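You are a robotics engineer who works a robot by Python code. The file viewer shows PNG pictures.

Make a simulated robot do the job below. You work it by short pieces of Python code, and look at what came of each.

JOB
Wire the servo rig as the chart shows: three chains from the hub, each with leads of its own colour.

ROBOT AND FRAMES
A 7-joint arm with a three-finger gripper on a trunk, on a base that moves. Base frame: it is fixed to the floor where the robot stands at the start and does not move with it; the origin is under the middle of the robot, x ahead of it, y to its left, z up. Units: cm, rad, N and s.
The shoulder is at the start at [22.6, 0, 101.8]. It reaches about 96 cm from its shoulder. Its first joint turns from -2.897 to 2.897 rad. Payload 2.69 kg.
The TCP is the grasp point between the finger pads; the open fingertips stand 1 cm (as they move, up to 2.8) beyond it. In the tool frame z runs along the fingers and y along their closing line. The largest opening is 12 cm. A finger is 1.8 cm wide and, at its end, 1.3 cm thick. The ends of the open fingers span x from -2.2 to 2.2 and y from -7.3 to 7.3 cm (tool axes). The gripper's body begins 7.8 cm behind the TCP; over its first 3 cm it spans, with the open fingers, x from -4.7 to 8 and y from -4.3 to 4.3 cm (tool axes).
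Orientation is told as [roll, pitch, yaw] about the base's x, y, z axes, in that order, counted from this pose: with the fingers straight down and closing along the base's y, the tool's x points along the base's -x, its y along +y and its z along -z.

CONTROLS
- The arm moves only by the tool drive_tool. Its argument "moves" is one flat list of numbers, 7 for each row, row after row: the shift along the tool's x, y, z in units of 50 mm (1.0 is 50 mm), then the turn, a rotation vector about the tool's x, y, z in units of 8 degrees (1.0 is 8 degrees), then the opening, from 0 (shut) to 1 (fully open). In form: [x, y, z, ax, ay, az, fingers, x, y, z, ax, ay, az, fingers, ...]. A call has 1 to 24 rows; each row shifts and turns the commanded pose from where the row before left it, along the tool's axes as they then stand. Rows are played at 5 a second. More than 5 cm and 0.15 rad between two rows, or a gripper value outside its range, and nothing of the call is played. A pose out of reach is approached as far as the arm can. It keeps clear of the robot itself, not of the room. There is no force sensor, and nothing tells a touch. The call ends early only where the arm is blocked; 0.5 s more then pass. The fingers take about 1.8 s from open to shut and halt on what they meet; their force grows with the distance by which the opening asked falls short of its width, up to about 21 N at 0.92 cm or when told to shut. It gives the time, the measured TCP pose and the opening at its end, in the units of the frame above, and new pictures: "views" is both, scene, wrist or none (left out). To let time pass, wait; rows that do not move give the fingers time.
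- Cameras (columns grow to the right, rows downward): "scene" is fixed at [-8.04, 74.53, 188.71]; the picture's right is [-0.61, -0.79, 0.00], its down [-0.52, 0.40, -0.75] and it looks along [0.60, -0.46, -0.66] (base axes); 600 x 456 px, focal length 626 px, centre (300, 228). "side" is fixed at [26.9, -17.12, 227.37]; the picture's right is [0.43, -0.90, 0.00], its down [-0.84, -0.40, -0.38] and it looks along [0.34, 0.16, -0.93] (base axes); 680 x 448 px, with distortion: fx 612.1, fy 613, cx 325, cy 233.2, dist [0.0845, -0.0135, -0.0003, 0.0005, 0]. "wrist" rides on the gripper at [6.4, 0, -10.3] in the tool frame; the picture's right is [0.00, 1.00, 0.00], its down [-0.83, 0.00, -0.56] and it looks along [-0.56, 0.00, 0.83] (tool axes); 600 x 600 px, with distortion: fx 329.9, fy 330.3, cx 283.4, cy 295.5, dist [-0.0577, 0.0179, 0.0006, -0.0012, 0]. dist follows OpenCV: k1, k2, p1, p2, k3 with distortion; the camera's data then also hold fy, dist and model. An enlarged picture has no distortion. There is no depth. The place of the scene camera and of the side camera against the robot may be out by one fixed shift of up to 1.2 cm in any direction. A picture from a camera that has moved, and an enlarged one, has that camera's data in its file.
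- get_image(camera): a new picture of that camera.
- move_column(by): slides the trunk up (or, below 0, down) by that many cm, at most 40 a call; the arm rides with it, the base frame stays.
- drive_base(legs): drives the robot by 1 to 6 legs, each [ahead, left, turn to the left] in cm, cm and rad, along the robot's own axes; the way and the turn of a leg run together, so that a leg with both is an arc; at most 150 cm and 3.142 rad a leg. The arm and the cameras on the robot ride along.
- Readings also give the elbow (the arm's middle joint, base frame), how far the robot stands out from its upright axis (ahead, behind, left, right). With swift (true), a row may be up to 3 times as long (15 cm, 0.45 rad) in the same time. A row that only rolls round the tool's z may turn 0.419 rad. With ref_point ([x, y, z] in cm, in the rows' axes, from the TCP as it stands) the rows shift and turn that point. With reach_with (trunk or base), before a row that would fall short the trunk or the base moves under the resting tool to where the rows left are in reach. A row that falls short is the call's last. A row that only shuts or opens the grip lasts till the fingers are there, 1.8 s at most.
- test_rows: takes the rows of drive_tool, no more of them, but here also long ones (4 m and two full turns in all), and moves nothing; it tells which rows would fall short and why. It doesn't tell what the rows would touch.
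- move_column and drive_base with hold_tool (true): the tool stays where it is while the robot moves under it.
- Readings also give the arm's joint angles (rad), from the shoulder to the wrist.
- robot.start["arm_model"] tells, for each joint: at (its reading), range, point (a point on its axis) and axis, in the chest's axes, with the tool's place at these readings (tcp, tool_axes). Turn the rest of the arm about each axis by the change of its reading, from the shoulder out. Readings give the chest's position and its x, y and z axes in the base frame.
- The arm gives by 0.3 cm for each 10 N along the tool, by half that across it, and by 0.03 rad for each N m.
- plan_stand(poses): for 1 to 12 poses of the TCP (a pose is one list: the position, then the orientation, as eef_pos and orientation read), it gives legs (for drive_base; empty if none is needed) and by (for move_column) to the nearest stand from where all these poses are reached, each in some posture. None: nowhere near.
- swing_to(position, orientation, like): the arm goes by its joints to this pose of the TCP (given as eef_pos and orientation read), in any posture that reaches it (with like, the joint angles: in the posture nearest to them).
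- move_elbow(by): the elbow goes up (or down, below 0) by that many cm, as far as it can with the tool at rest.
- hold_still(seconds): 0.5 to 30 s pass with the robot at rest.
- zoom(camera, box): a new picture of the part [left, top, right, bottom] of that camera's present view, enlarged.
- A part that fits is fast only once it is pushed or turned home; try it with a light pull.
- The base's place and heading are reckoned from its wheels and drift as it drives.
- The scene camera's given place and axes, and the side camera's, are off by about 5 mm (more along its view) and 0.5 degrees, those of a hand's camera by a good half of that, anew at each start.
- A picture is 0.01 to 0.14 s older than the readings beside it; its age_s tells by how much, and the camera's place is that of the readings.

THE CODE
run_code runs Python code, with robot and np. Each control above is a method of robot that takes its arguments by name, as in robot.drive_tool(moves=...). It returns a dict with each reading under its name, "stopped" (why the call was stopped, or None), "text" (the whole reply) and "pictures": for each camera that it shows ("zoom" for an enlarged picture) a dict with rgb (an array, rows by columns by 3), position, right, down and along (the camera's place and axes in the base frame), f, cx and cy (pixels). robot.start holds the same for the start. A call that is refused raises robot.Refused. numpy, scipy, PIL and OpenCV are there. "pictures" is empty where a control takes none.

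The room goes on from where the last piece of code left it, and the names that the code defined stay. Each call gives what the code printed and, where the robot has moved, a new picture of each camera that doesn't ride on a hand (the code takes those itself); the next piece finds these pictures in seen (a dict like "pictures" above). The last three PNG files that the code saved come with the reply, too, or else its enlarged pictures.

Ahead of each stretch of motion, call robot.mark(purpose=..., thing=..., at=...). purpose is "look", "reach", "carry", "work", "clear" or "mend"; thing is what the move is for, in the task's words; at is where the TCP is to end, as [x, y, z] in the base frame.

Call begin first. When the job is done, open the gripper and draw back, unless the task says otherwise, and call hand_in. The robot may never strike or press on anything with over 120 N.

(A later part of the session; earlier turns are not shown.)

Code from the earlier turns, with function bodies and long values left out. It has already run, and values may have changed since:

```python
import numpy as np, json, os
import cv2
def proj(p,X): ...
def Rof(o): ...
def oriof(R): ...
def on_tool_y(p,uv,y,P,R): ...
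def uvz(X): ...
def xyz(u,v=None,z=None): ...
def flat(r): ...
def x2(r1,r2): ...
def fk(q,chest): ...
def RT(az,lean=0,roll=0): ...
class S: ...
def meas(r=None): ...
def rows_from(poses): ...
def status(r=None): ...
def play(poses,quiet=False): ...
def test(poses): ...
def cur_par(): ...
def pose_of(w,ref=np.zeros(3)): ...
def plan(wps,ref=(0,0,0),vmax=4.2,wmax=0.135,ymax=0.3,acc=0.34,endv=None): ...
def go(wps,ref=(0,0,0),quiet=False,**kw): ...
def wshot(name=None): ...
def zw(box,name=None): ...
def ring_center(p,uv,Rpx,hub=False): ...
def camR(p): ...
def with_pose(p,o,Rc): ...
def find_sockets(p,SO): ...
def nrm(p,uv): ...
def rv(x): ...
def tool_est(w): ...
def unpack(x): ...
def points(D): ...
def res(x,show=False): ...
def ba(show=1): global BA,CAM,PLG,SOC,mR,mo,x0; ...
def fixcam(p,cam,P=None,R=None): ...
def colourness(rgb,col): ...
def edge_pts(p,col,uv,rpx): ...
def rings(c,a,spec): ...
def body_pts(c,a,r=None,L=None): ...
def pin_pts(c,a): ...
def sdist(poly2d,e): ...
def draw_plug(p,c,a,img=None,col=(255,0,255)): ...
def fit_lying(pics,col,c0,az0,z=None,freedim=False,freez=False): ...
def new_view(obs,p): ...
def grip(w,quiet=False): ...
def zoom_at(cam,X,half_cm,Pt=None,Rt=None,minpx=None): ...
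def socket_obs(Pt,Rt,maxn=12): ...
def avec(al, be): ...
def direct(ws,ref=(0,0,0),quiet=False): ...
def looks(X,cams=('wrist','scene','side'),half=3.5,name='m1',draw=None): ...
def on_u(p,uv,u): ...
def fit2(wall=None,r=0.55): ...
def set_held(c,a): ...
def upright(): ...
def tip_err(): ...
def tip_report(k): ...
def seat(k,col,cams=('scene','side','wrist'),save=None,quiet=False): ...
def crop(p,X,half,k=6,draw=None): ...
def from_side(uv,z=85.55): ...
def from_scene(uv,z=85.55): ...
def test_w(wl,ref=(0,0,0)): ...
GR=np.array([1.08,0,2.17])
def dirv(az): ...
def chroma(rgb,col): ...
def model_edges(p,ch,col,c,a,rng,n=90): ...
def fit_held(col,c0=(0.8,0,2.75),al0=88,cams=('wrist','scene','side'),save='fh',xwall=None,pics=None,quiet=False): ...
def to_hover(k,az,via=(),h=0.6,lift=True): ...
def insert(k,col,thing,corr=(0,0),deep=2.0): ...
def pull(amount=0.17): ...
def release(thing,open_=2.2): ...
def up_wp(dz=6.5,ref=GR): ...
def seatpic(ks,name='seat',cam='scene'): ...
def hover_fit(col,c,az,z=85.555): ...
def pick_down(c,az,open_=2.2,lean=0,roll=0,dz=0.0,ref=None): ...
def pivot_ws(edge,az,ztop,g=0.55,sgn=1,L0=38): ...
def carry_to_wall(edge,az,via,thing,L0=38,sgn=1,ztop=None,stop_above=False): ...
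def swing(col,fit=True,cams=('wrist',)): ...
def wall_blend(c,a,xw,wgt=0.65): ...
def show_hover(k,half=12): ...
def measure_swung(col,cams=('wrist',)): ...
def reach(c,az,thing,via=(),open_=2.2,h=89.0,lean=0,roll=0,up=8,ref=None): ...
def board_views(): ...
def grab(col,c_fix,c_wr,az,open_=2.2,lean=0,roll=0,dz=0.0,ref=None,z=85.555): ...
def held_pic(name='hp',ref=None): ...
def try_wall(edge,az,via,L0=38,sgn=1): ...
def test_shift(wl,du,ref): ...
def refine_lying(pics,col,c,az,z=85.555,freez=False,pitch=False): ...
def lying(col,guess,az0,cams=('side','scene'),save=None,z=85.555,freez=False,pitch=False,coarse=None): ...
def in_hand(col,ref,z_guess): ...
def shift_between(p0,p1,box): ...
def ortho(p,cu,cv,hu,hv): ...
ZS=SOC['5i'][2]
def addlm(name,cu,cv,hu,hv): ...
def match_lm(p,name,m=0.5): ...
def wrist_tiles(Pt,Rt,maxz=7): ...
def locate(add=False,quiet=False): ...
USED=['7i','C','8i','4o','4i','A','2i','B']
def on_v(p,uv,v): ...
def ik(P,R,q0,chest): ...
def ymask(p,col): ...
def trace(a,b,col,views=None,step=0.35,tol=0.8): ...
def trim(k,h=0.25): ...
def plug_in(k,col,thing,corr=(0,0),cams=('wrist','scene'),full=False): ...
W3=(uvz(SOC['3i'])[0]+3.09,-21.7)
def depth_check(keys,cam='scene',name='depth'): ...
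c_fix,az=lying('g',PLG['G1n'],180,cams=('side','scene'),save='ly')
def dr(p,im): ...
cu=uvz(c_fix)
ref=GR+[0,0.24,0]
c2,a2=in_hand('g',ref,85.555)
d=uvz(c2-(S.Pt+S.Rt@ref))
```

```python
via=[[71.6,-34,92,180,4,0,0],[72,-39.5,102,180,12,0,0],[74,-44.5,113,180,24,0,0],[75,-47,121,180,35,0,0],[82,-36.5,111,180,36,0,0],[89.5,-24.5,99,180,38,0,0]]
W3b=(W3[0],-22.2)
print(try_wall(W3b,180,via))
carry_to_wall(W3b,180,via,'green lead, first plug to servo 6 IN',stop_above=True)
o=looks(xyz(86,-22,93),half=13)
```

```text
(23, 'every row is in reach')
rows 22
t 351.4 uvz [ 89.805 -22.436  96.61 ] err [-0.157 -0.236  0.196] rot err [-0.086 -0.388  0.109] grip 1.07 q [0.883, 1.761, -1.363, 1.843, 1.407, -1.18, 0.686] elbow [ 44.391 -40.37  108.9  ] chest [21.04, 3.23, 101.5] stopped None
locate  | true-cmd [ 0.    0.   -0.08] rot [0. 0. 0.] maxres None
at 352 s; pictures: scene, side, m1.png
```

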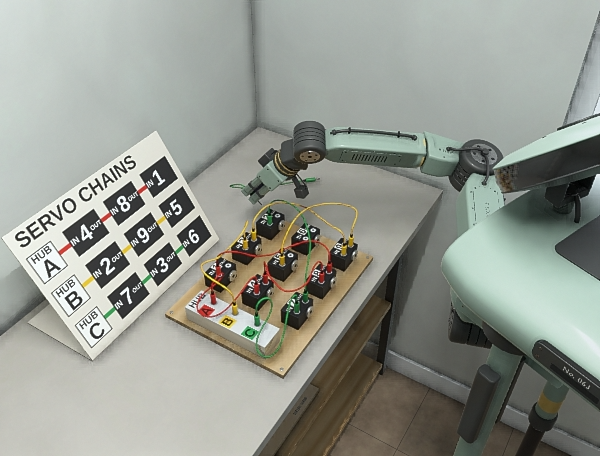

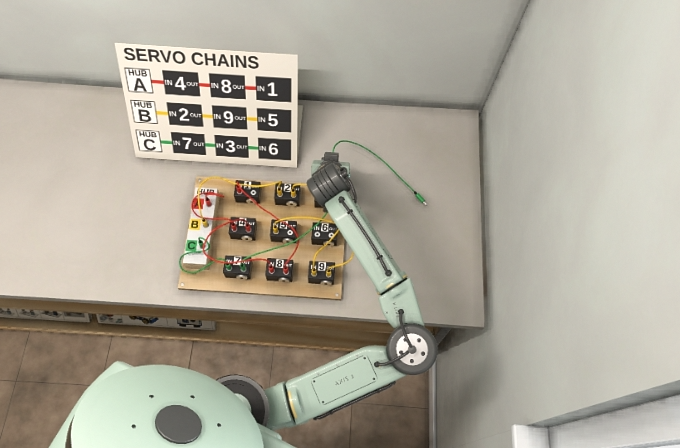

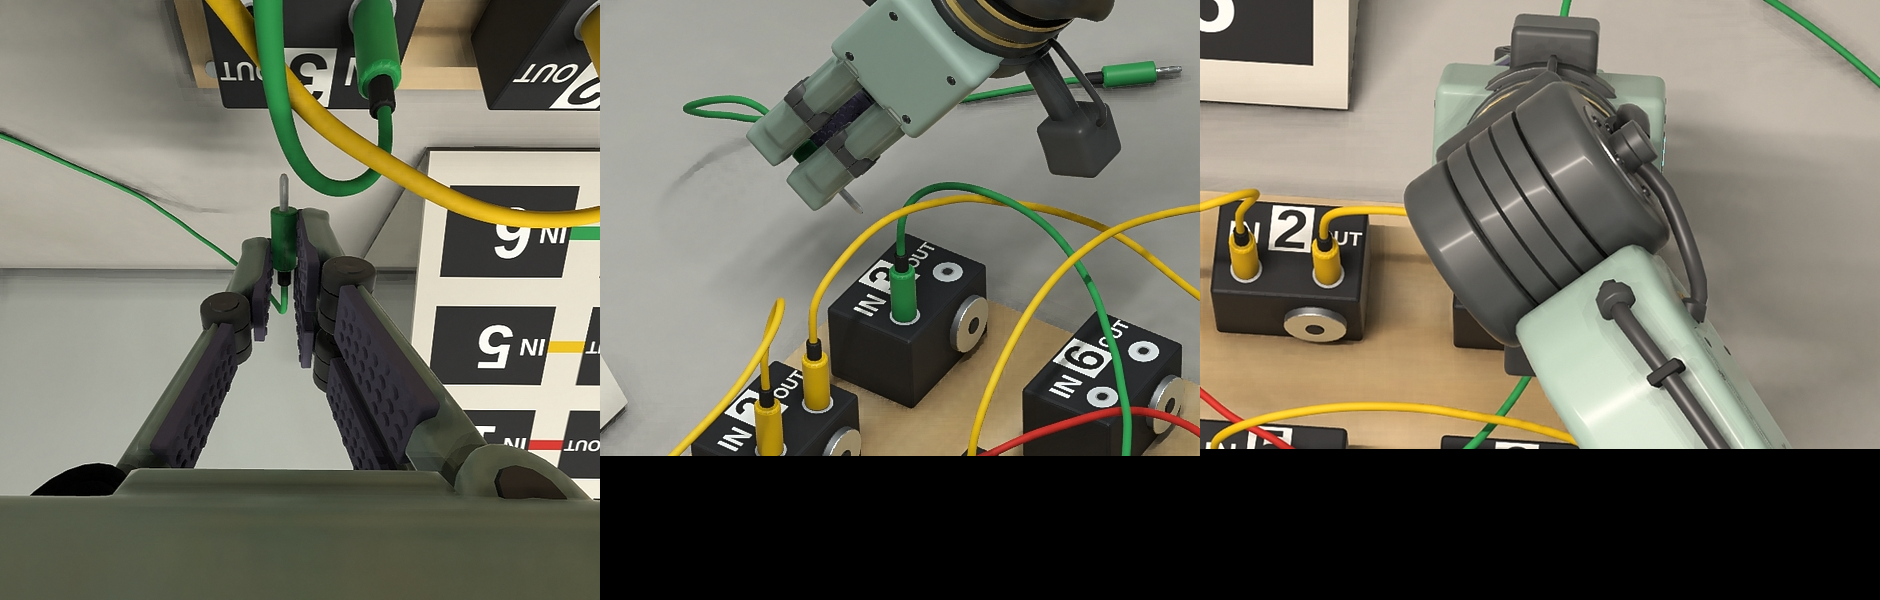

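```python
S.Pt=meas()[0]+xyz(-0.04,-0.02,0.09)
swing('g',fit=False);measure_swung('g')
board_views()
qY=trace('2o','9i','y');qY3=trace('5i','9o','y');qG=trace('3i','7o','g')
o=looks(xyz(78,-21,94),half=15)
```

```text
t 354.5 uvz [ 88.831 -22.126  94.59 ] err [-0.086 -0.054  0.113] rot err [-0.343 -0.516  0.195] grip 1.07 q [0.522, 1.838, -1.48, 1.26, 1.799, -1.726, 0.403] elbow [ 54.607 -32.816 111.42 ] chest [21.16, 3.28, 101.63] stopped None
locate 3o O3 | true-cmd [ 0.053 -0.151  0.001] rot [ 0.024 -0.008  0.028] maxres 0.002
pin by wall [1.042 0.024 4.877]
held c [ 0.741 -0.01   2.794] alpha,beta [84.8 -0.1] tip [ 0.984 -0.017  5.483] n [77] med 0.016
mono x 0.929 wall x 1.062 -> c [ 0.806 -0.011  2.634] tip [ 1.049 -0.017  5.323]
2o 9i len 33.9 (84.6,-13.4,94.0) (84.8,-14.9,95.7) (84.4,-17.1,96.6) (83.6,-19.4,96.9) (82.5,-21.5,96.4) (81.2,-23.3,95.6) (79.6,-24.8,94.6) (77.6,-25.6,93.8) (75.2,-25.3,93.5) (73.2,-24.2,94.0) (71.2,-23.0,94.6) (69.4,-21.7,95.5) (67.5,-20.5,96.5) (65.5,-20.1,96.1) (64.5,-20.1,94.0)
5i 9o len 33.6 (74.5,-9.9,94.0) (75.0,-11.2,95.8) (75.2,-13.2,96.9) (75.2,-15.4,97.9) (75.2,-17.8,98.3) (75.2,-20.1,98.1) (75.0,-22.4,97.6) (74.8,-24.6,96.7) (73.3,-26.5,96.6) (71.4,-27.9,96.5) (69.2,-28.6,96.6) (66.9,-28.3,96.7) (65.2,-26.8,96.6) (64.7,-24.6,95.8) (64.4,-23.2,94.0)
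3i 7o len 34.7 (84.5,-19.9,93.8) (84.4,-20.5,96.1) (82.9,-22.2,96.6) (80.5,-22.4,96.3) (78.1,-22.0,95.9) (76.0,-20.8,95.6) (74.2,-19.2,95.5) (72.4,-17.4,95.3) (70.8,-15.5,95.2) (69.5,-13.4,95.2) (68.4,-11.3,95.4) (67.3,-9.1,95.9) (66.3,-6.9,96.2) (65.4,-4.7,95.7) (64.5,-3.5,94.0)
at 354 s; pictures: scene, side, fh.png, m1.png
```

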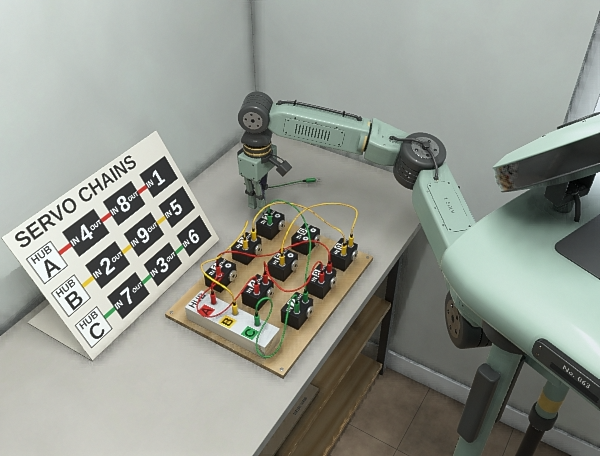

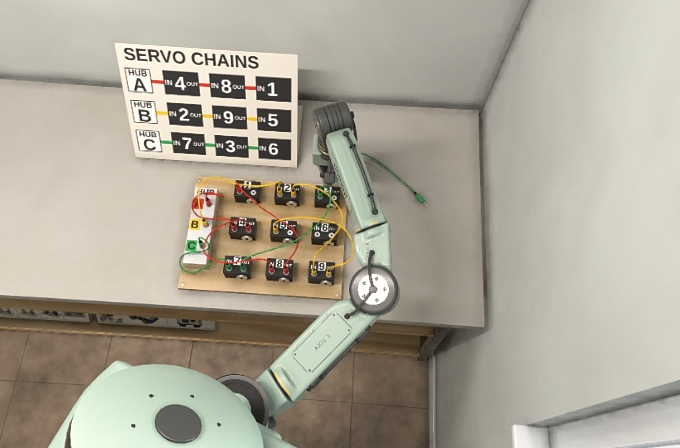

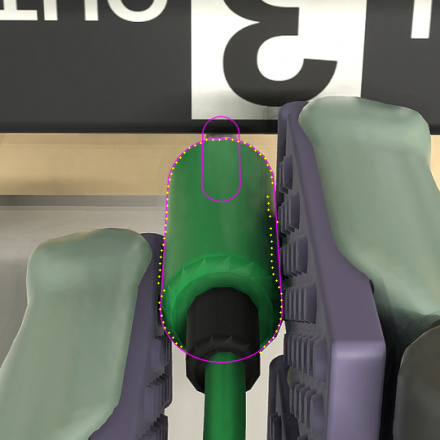

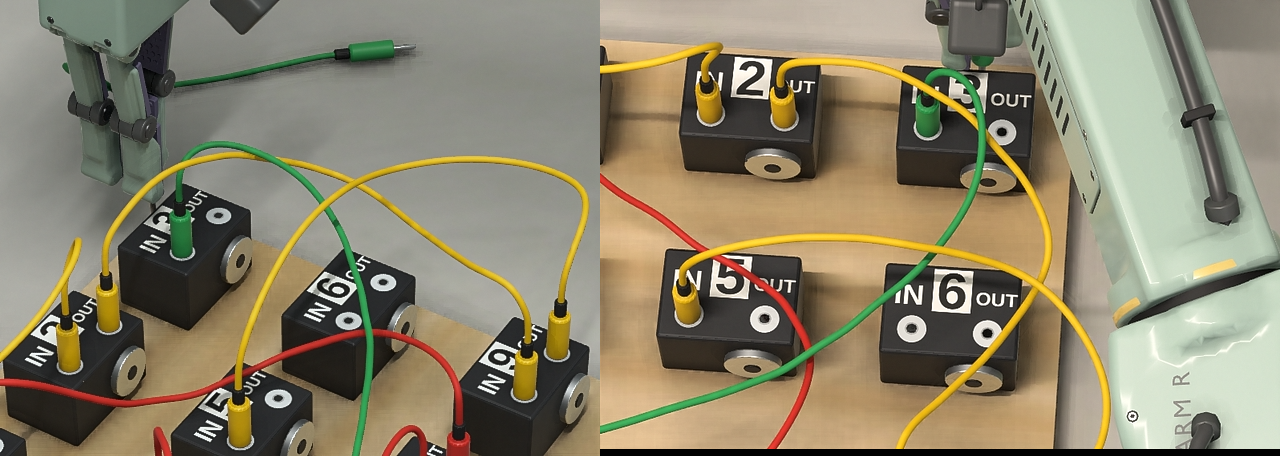

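```python
robot.mark(purpose='carry',thing='green lead, first plug to servo 6 IN',at=list(SOC['6i']+[0,0,6]))
lean,roll=upright();t=uvz(S.P+S.R@S.tip)
wps=[[t[0]+0.25,t[1],ZS+0.7,S.par[3],S.par[4],S.par[5],0]]+[list(v)+[lean,roll,0] for v in [(88,-22.2,98.5,174),(80,-21.3,102,155),(71.4,-19.8,100.3,139),(70.7,-19.6,95.5,136),(71.0,-19.6,ZS+1.2,135)]]
print(test_w(wps,S.tip))
go(wps,S.tip);locate();tip_report('6i')
c,a=fit_held('g',S.c,85,cams=('wrist','scene'))
o=looks(xyz(72.5,-20,93.5),half=9)
```

```text
('every row is in reach', [0, 1, 2, 3, 4, 5])
rows 11
t 357.1 uvz [ 71.07  -19.886  96.98 ] err [-0.331  0.112  0.184] rot err [-0.103 -0.276  0.214] grip 1.07 q [0.984, 1.948, -1.281, 2.004, 1.941, -1.646, 1.508] elbow [ 40.724 -39.516 115.88 ] chest [21.18, 3.27, 101.6] stopped None
locate d9 I9 5o d2 | true-cmd [-0.297  0.08   0.343] rot [-0.188  0.05   0.086] maxres 0.01
tip - socket [-3.806  0.468  1.543] axis [ 0.002  0.003 -1.   ]
held c [ 0.817 -0.012  2.628] alpha,beta [87.1  0.2] tip [ 0.953 -0.003  5.325] n [72, 42] med 0.013
at 358 s; pictures: scene, side, fh.png, m1.png
```

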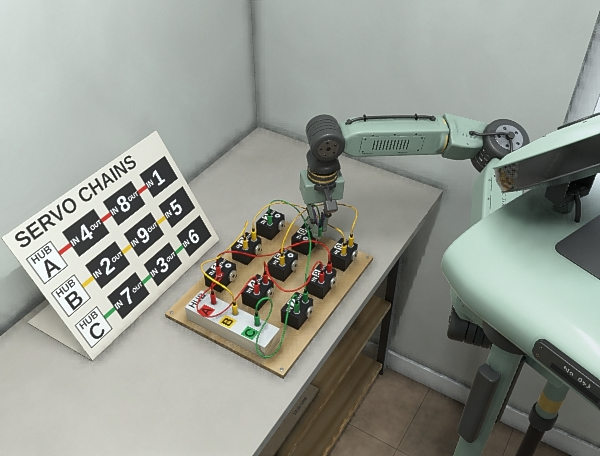

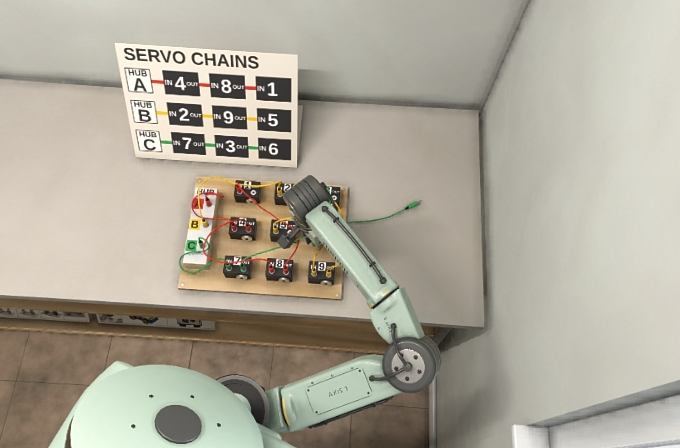

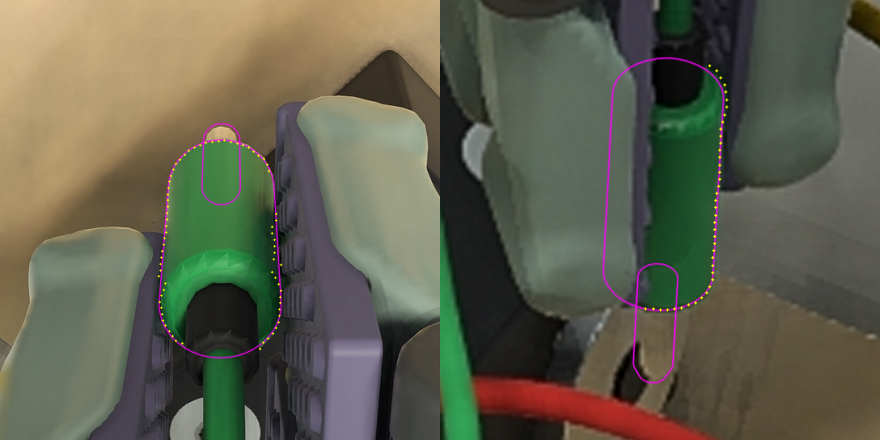

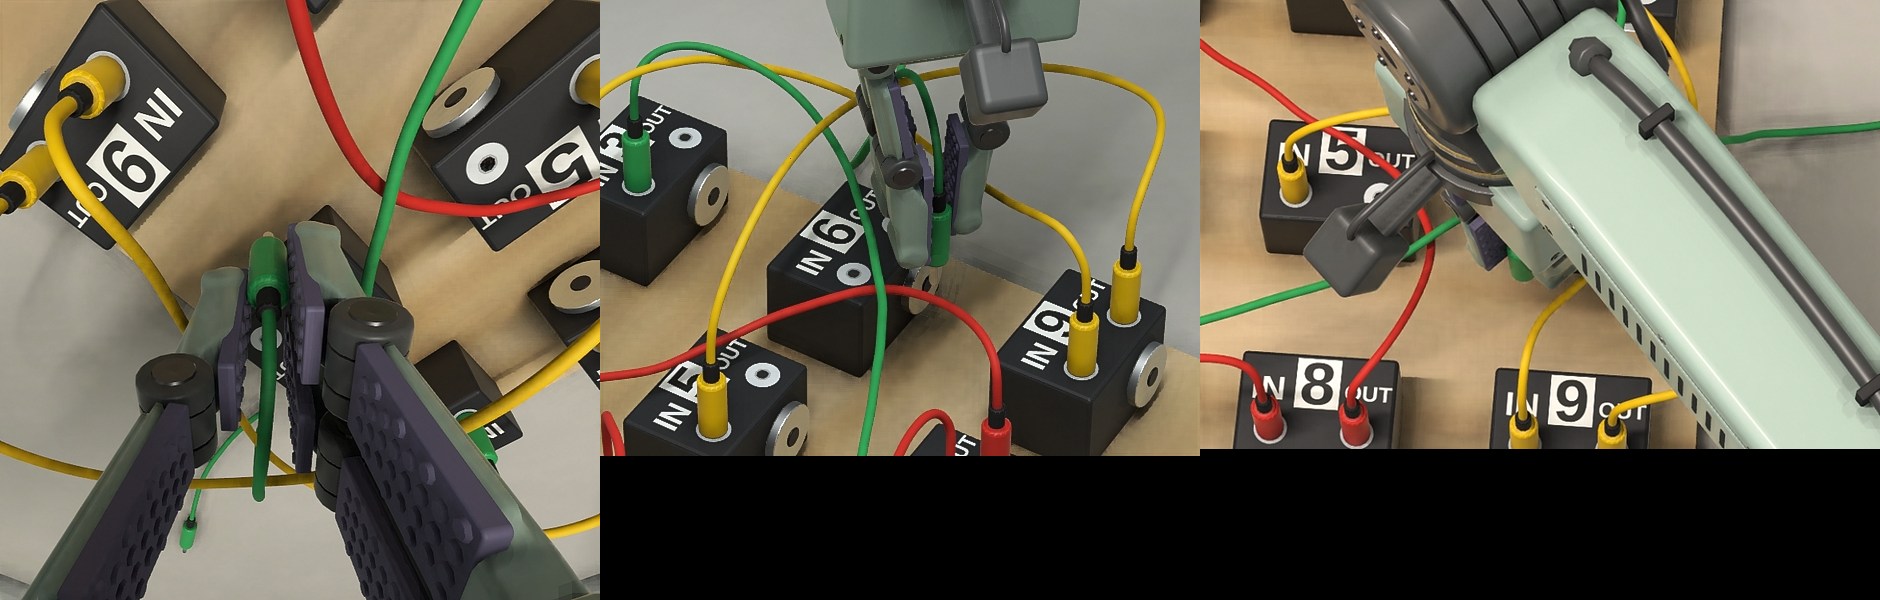

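```python
set_held(c,a)
to_hover('6i',133,via=[(72.6,-19.8,ZS+0.65,134)],h=0.35,lift=False)
c,a=fit_held('g',S.c,87,cams=('wrist','scene'));show_hover('6i')
```

```text
rows 3
t 358.5 uvz [ 74.992 -20.442  95.99 ] err [-0.017 -0.001 -0.007] rot err [-0.248 -0.316  0.199] grip 1.07 q [0.885, 1.927, -1.356, 1.859, 1.918, -1.662, 1.482] elbow [ 44.037 -38.841 115.01 ] chest [21.19, 3.27, 101.6] stopped None
locate 5o I5 d9 I9 d2 | true-cmd [-0.078 -0.041  0.199] rot [-0.371 -0.247  0.102] maxres 0.019
tip - socket [-0.036 -0.033  0.626] axis [ 0.006 -0.002 -1.   ]
held c [ 0.824 -0.01   2.589] alpha,beta [87.1  0.1] tip [ 0.96  -0.004  5.285] n [77, 56] med 0.02
at 359 s; pictures: scene, side, fh.png, m1.png
```

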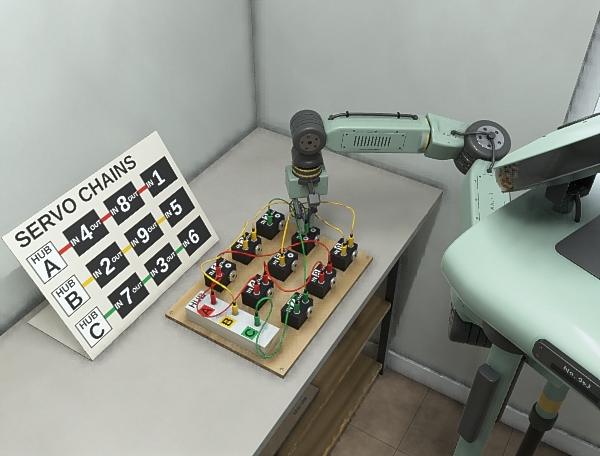

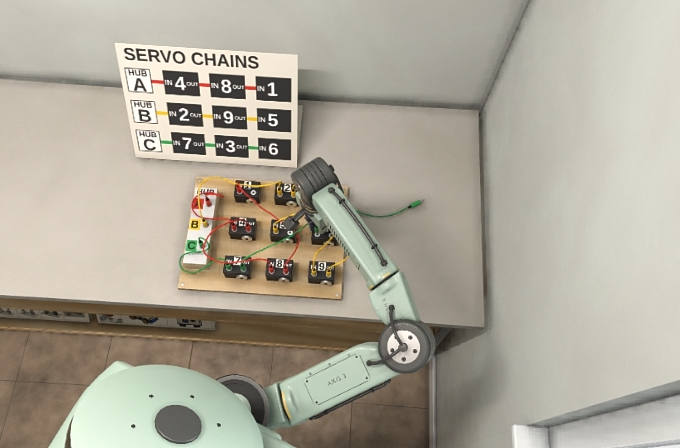

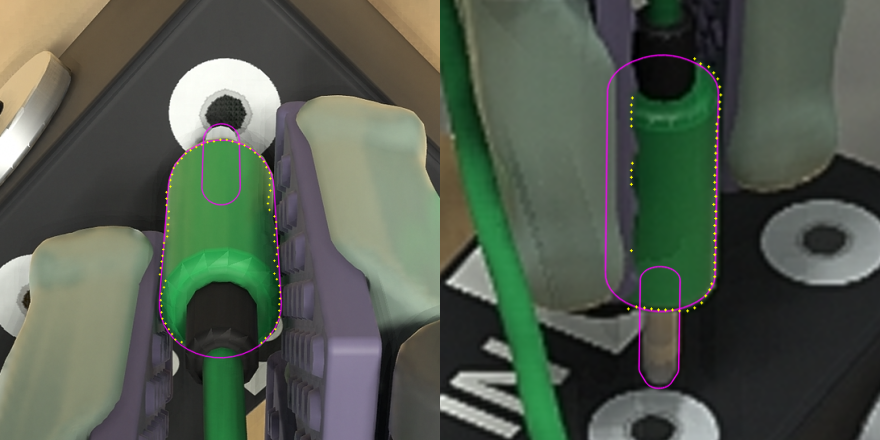

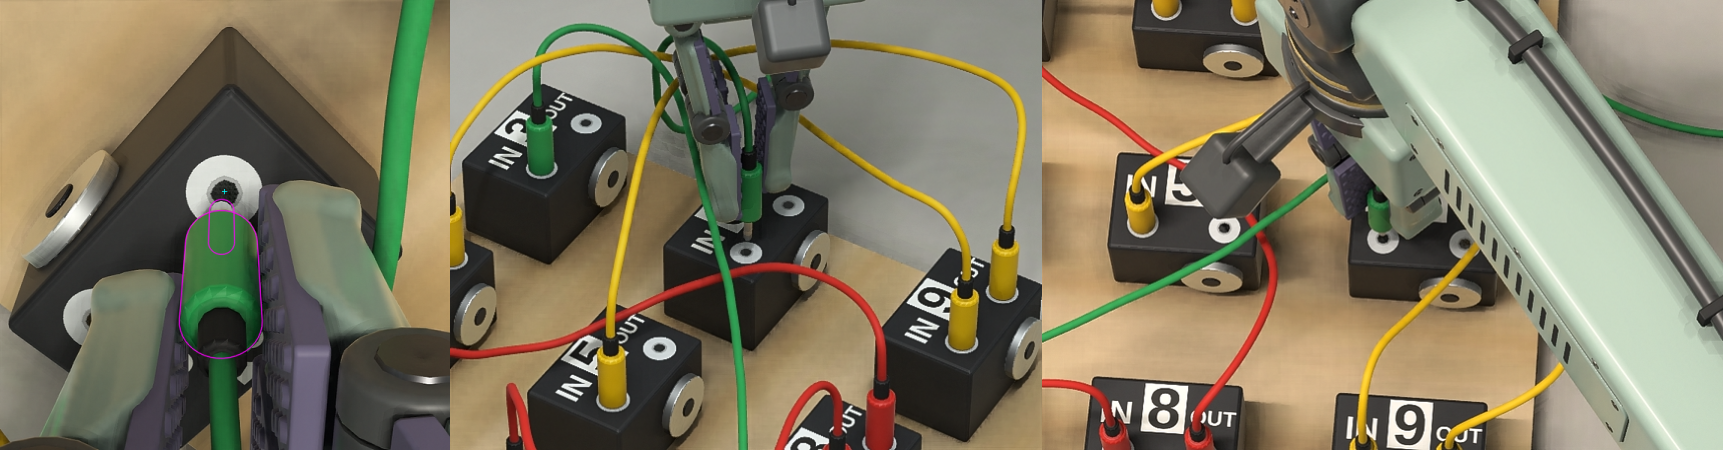

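```python
set_held(c,a)
ok=plug_in('6i','g','green lead, first plug into servo 6 IN');print(ok)
if ok: USED.append('6i')
depth_check(['6i'])
c,az=lying('g',from_side((416,203)),305,cams=('side',),save='ly',coarse=True);print(uvz(c),az)
```

```text
locate d9 I9 | true-cmd [-0.026 -0.058  0.582] rot [0.063 0.003 0.011] maxres 0.002
tip - socket [ 0.005 -0.028 -1.614] axis [-0.009 -0.002 -1.   ]
held c [ 0.962 -0.005  2.28 ] alpha,beta [89.   0.2] tip [1.007 0.003 4.979] n [76, 74] med 0.033
lag 0.39 shoulder over socket [-0.05   0.06   0.089]
pull: hand rose 0.11 lag -0.06
False
{'6i': (np.float64(0.14), 42)}
plug [ 86.283 -46.427  85.555] az 270.6 pitch 0.0 n [90] med 0.01
[ 86.283 -46.427  85.555] 270.6294696347115
at 362 s; pictures: scene, side, fh.png, depth.png, ly.png
```

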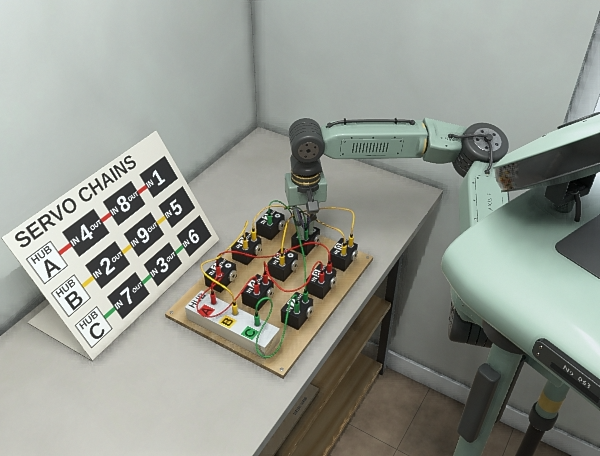

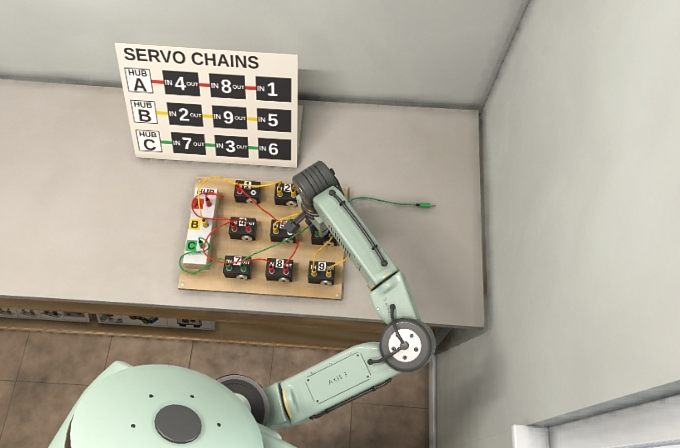

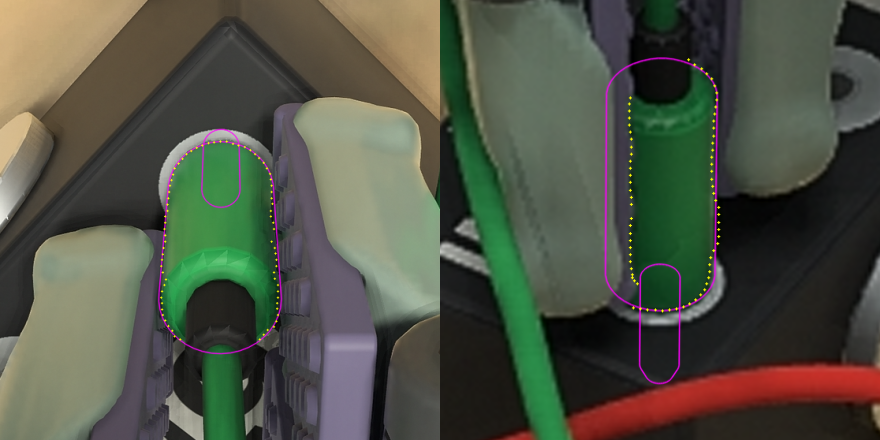

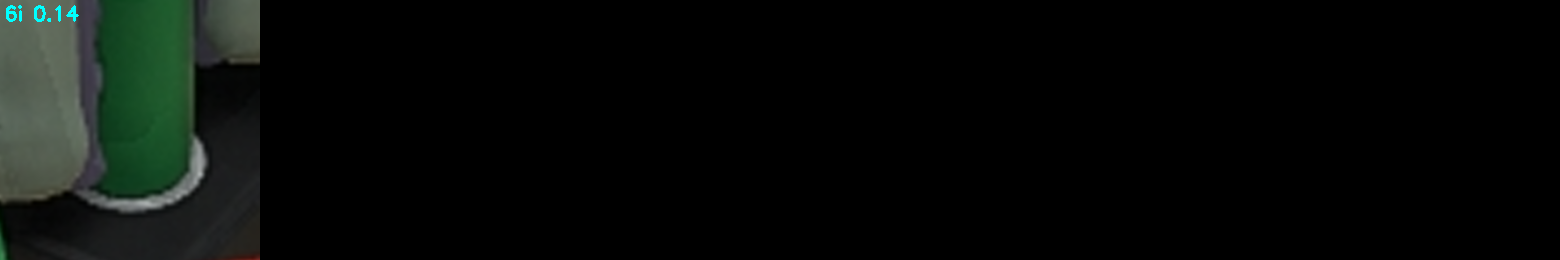

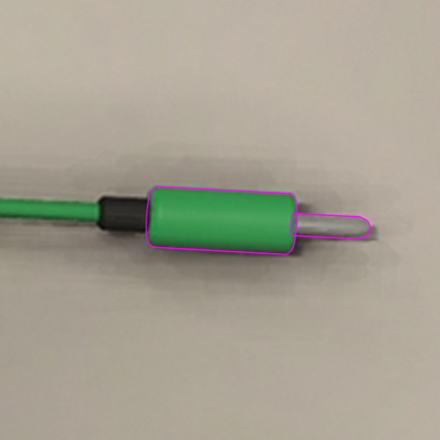

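```python
for l in S.log[-3:]: print(uvz(np.array(l[3]['eef_pos'])-l[0]), uvz(np.array(l[3]['eef_pos'])))
locate()
c_,a_=fit_held('g',S.c,88,cams=('wrist','scene'))
print('shoulder',uvz(S.Pt+S.Rt@(c_+a_*1.3)-SOC['6i']))
```

```text
[-0.017 -0.001 -0.007] [ 74.992 -20.442  95.99 ]
[-0.021 -0.148  0.552] [ 75.059 -20.575  93.88 ]
[-0.008 -0.142 -0.004] [ 75.072 -20.57   93.88 ]
locate O5 d9 I9 | true-cmd [-0.009 -0.051  0.138] rot [-0.033  0.02   0.068] maxres 0.002
held c [ 0.876 -0.01   2.465] alpha,beta [87.8  0.4] tip [0.982 0.007 5.163] n [78, 61] med 0.018
shoulder [0.014 0.023 0.02 ]
at 362 s; pictures: fh.png
```

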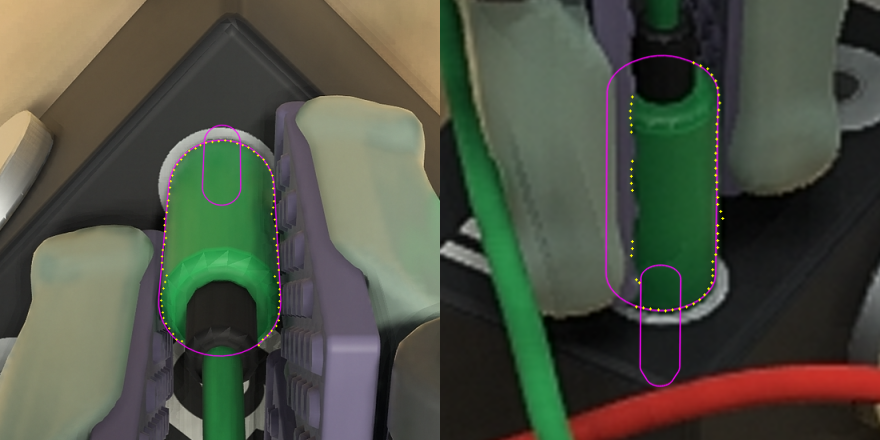

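```python
I=S.ins;s=I['s'];h=I['h']+I['lag']+0.17+0.15
direct([[s[0],s[1],s[2]+h,I['az'],I['lean'],I['roll'],0]],S.tip,quiet=True)
for l in S.log[-2:]: print(uvz(np.array(l[3]['eef_pos'])-l[0]), uvz(np.array(l[3]['eef_pos'])))
depth_check(['6i'])
```

```text
[-0.008 -0.142 -0.004] [ 75.072 -20.57   93.88 ]
[-0.008 -0.142 -0.154] [ 75.072 -20.57   93.88 ]
{'6i': (np.float64(0.14), 42)}
at 362 s; pictures: scene, side, depth.png
```

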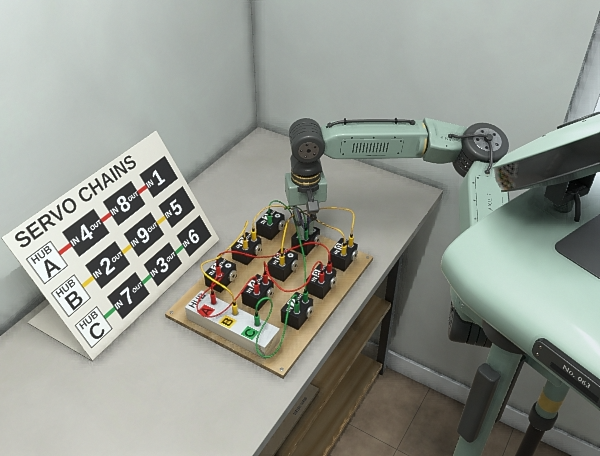

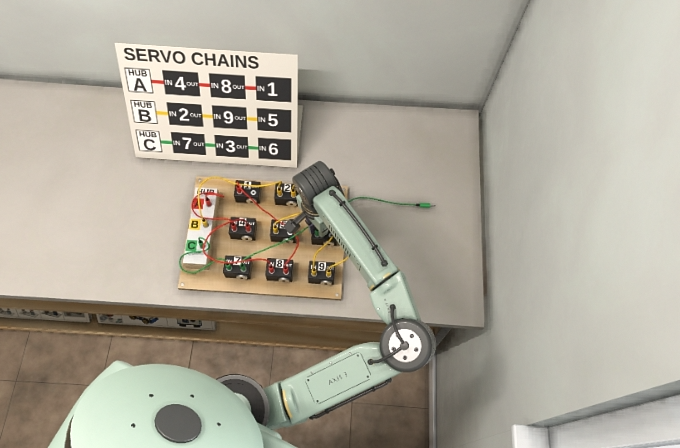

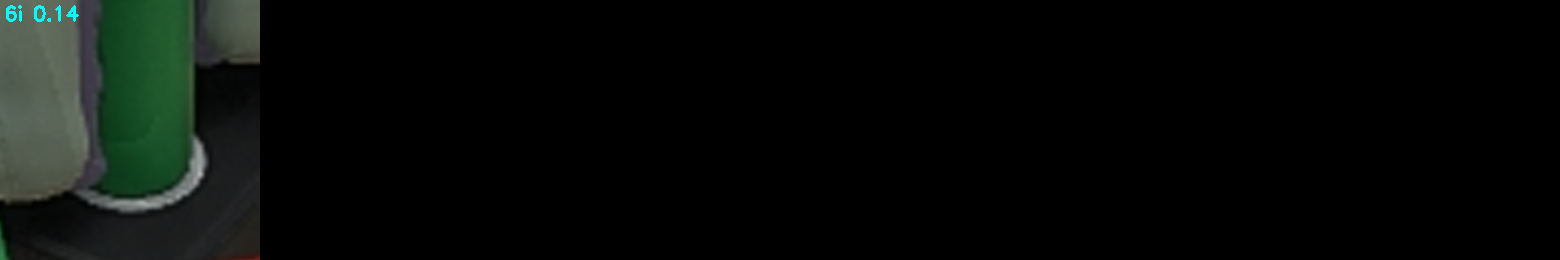

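```python
USED.append('6i')
release('green lead, first plug in servo 6 IN')
c_fix,az=lying('g',c,az,cams=('side',))
reach(c_fix,az,'green lead, second plug (for servo 3 OUT)',via=[[77,-28,107,175,0,0,2.2],[84.5,-43,98,245,0,0,2.2]],up=10.5)
c_fix2,az2=lying('g',from_side((425,205)),az,cams=('scene',),coarse=True)
c,az=hover_fit('g',c_fix2,az2)
depth_check(['6i','5i','3i','9o','9i','2o'])
o=looks(xyz(80,-28,92),cams=('scene','side'),half=22)
```

```text
plug [ 86.26  -46.43   85.555] az 270.4 pitch 0.0 n [90] med 0.008
rows 21
t 367.9 uvz [ 86.167 -45.221  90.96 ] err [-0.086  0.13  -0.21 ] rot err [0.057 0.115 0.431] grip 2.17 q [0.658, 1.714, -1.421, 0.874, 1.583, -1.775, -1.71] elbow [ 51.378 -36.834 107.1  ] chest [21.22, 3.18, 101.61] stopped None
plug [ 86.222 -47.222  85.555] az 262.4 pitch 0.0 n [37] med 0.016
locate  | true-cmd [ 0.    0.   -0.08] rot [0. 0. 0.] maxres None
plug [ 86.442 -46.718  85.555] az 263.6 pitch 0.0 n [86] med 0.006
wrist - fixed [0.22  0.504 0.   ] 1.2
{'6i': (np.float64(0.15), 42), '5i': (np.float64(0.165), 45), '3i': (np.float64(0.16), 41), '9o': (np.float64(0.14), 43), '9i': (np.float64(0.14), 44), '2o': (np.float64(0.15), 42)}
at 368 s; pictures: scene, side, hv.png, depth.png, m1.png
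```

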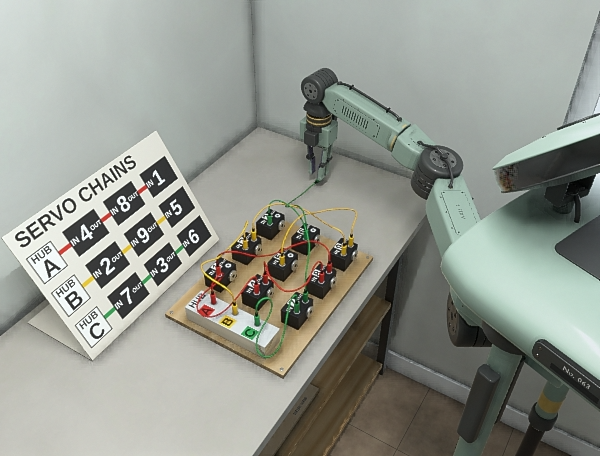

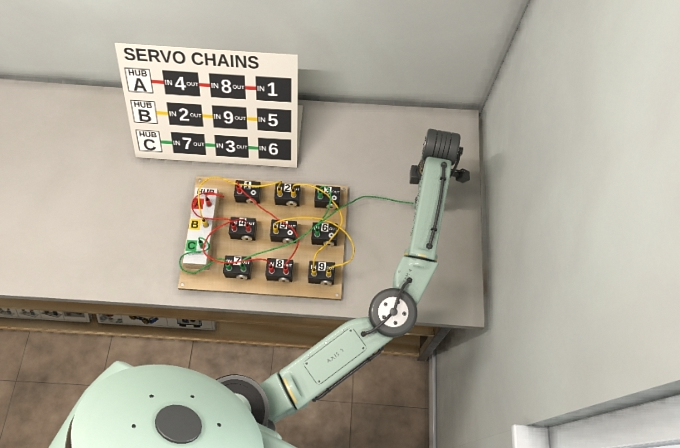

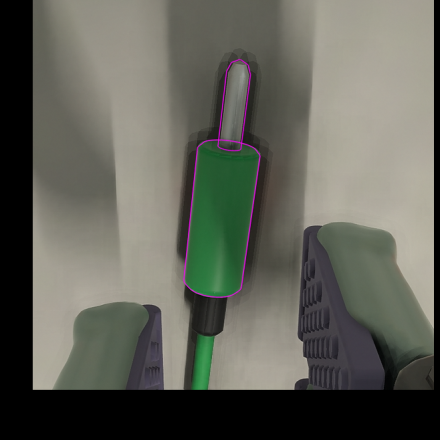

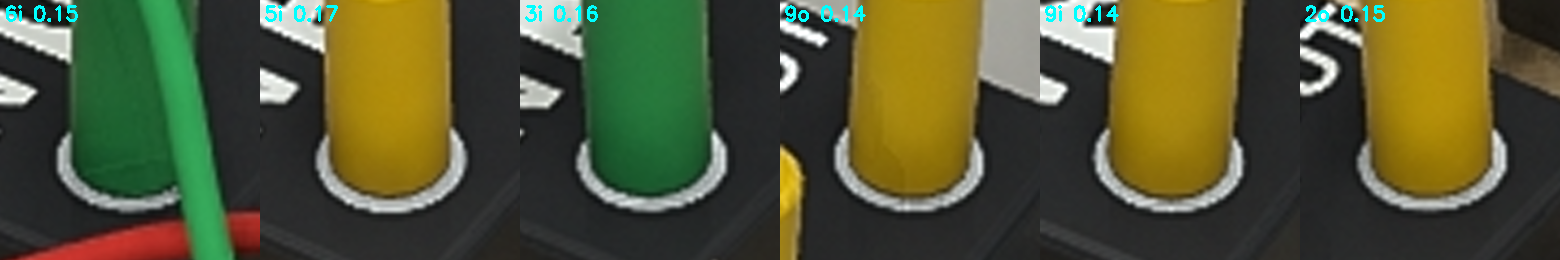

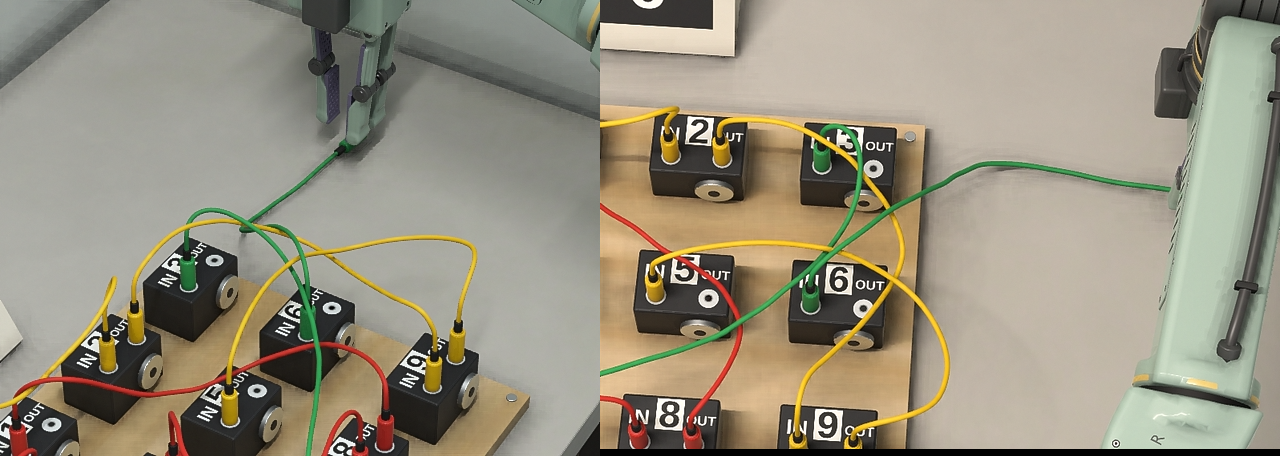

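```python
grab('g',c+xyz(-0.09,0.13,0),c,az)
via=[(85,-41,96.5,245,14),(85,-31,102.5,208,32),(89.5,-23.5,99.5,185,38)]
print(try_wall(W3b,180,via))
```

```text
plug - grip point [ 0.025 -0.002 -0.45 ] az 263.4 ez 0.02
t 369.7 uvz [ 86.457 -45.664  87.92 ] err [-0.088 -0.082  0.245] rot err [ 0.401 -0.057  0.219] grip 1.07 q [0.665, 1.672, -1.454, 0.883, 1.574, -1.719, -1.595] elbow [ 51.577 -37.543 105.6  ] chest [21.21, 3.17, 101.75] stopped None
(16, 'every row is in reach')
at 370 s; pictures: scene, side, hv.png, hp.png
```

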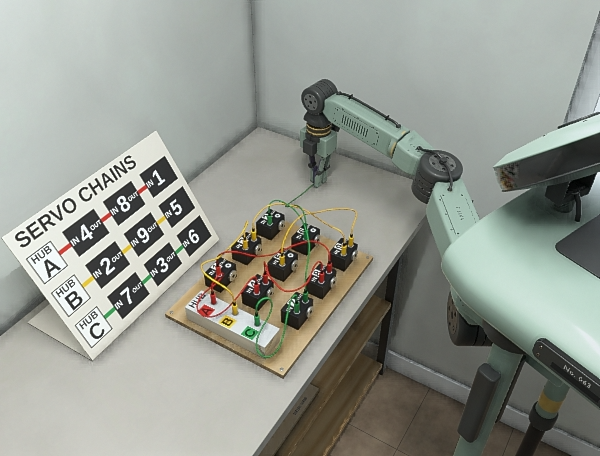

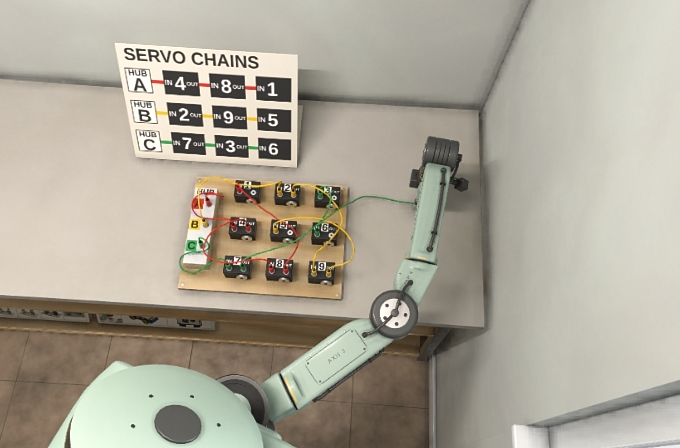

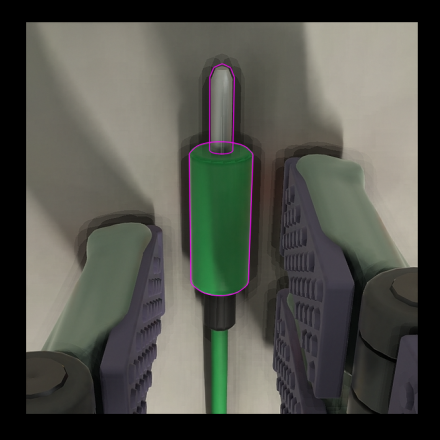

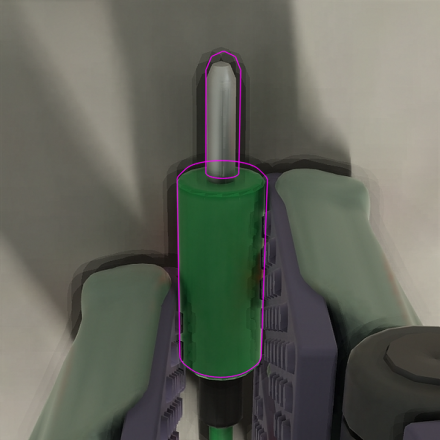

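```python
carry_to_wall(W3b,180,via,'green lead, second plug to servo 3 OUT',stop_above=True)
o=looks(xyz(86,-23,95),half=16)
```

```text
rows 15
t 373.4 uvz [ 89.953 -22.301  96.52 ] err [-0.009 -0.101  0.106] rot err [ 0.24  -0.159  0.38 ] grip 1.07 q [0.878, 1.744, -1.356, 1.848, 1.388, -1.194, 0.693] elbow [ 44.869 -40.522 108.5  ] chest [21.22, 3.16, 101.79] stopped None
locate  | true-cmd [ 0.    0.   -0.08] rot [0. 0. 0.] maxres None
at 373 s; pictures: scene, side, m1.png
```

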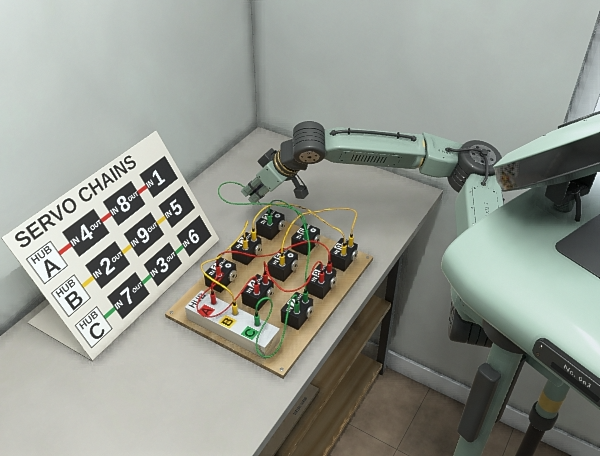

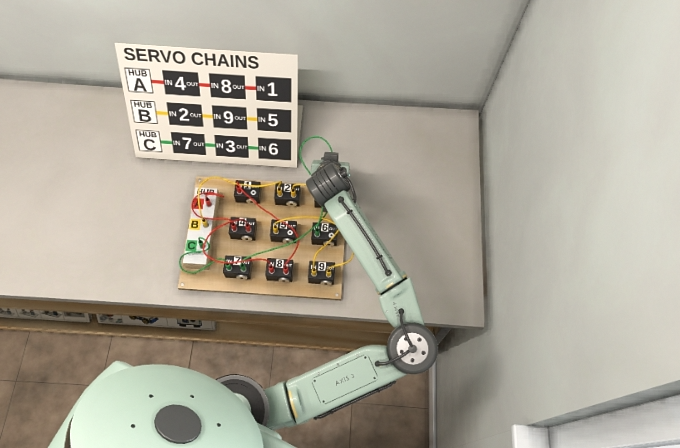

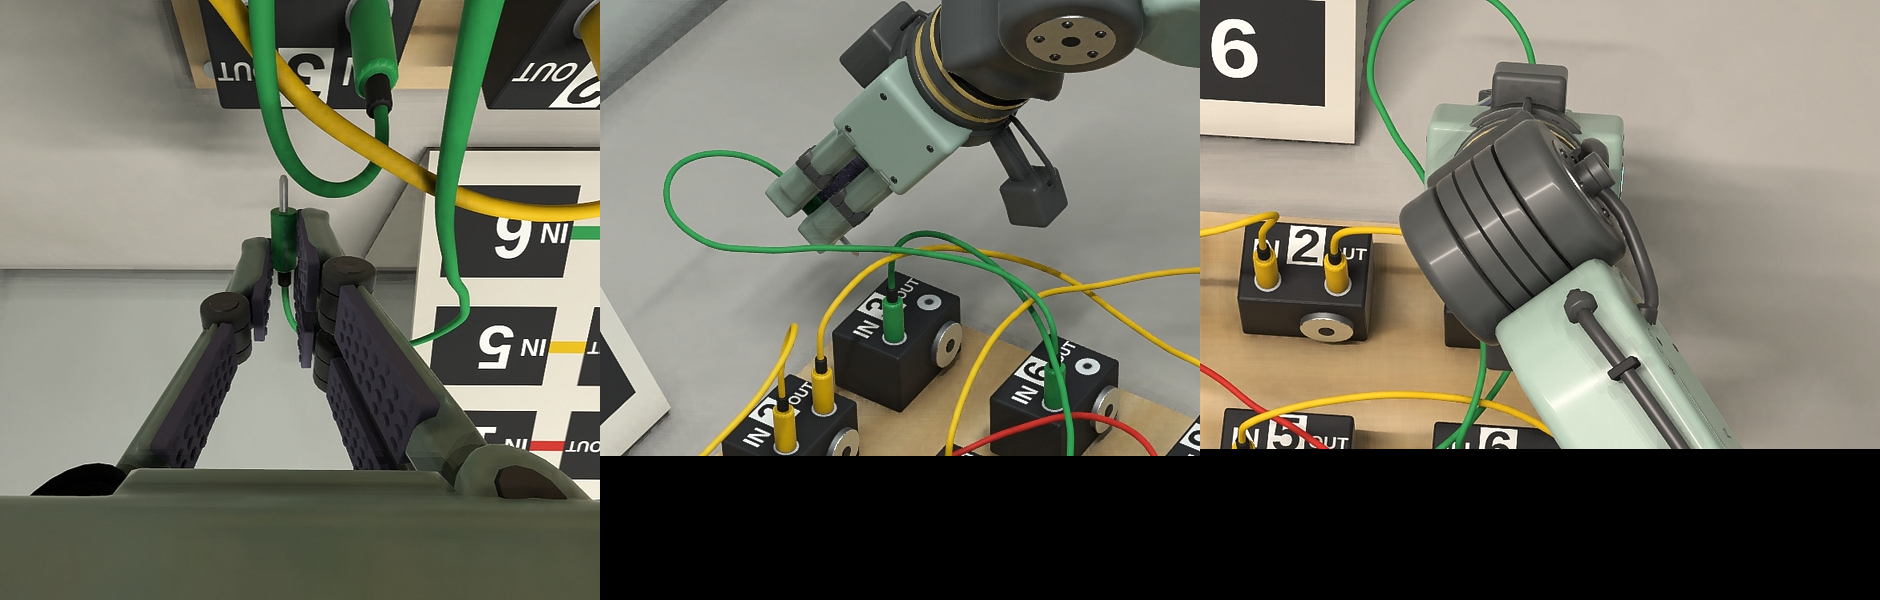

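```python
S.Pt=meas()[0]+xyz(-0.04,-0.02,0.09)
swing('g',fit=False);measure_swung('g')
o=looks(xyz(85,-21,94),half=13)
```

```text
t 376.3 uvz [ 88.851 -22.241  94.76 ] err [ 0.008 -0.101  0.238] rot err [-0.057 -0.516  0.081] grip 1.07 q [0.525, 1.843, -1.484, 1.262, 1.806, -1.724, 0.401] elbow [ 54.885 -32.816 111.61 ] chest [21.19, 3.23, 101.76] stopped None
locate 3o O3 | true-cmd [ 0.05  -0.107  0.104] rot [ 0.02  -0.007  0.018] maxres 0.002
pin by wall [0.965 0.048 5.026]
held c [ 0.718 -0.007  2.78 ] alpha,beta [86.3  0. ] tip [ 0.891 -0.005  5.474] n [76] med 0.014
mono x 0.862 wall x 0.985 -> c [ 0.782 -0.007  2.624] tip [ 0.955 -0.005  5.319]
at 376 s; pictures: scene, side, fh.png, m1.png
```

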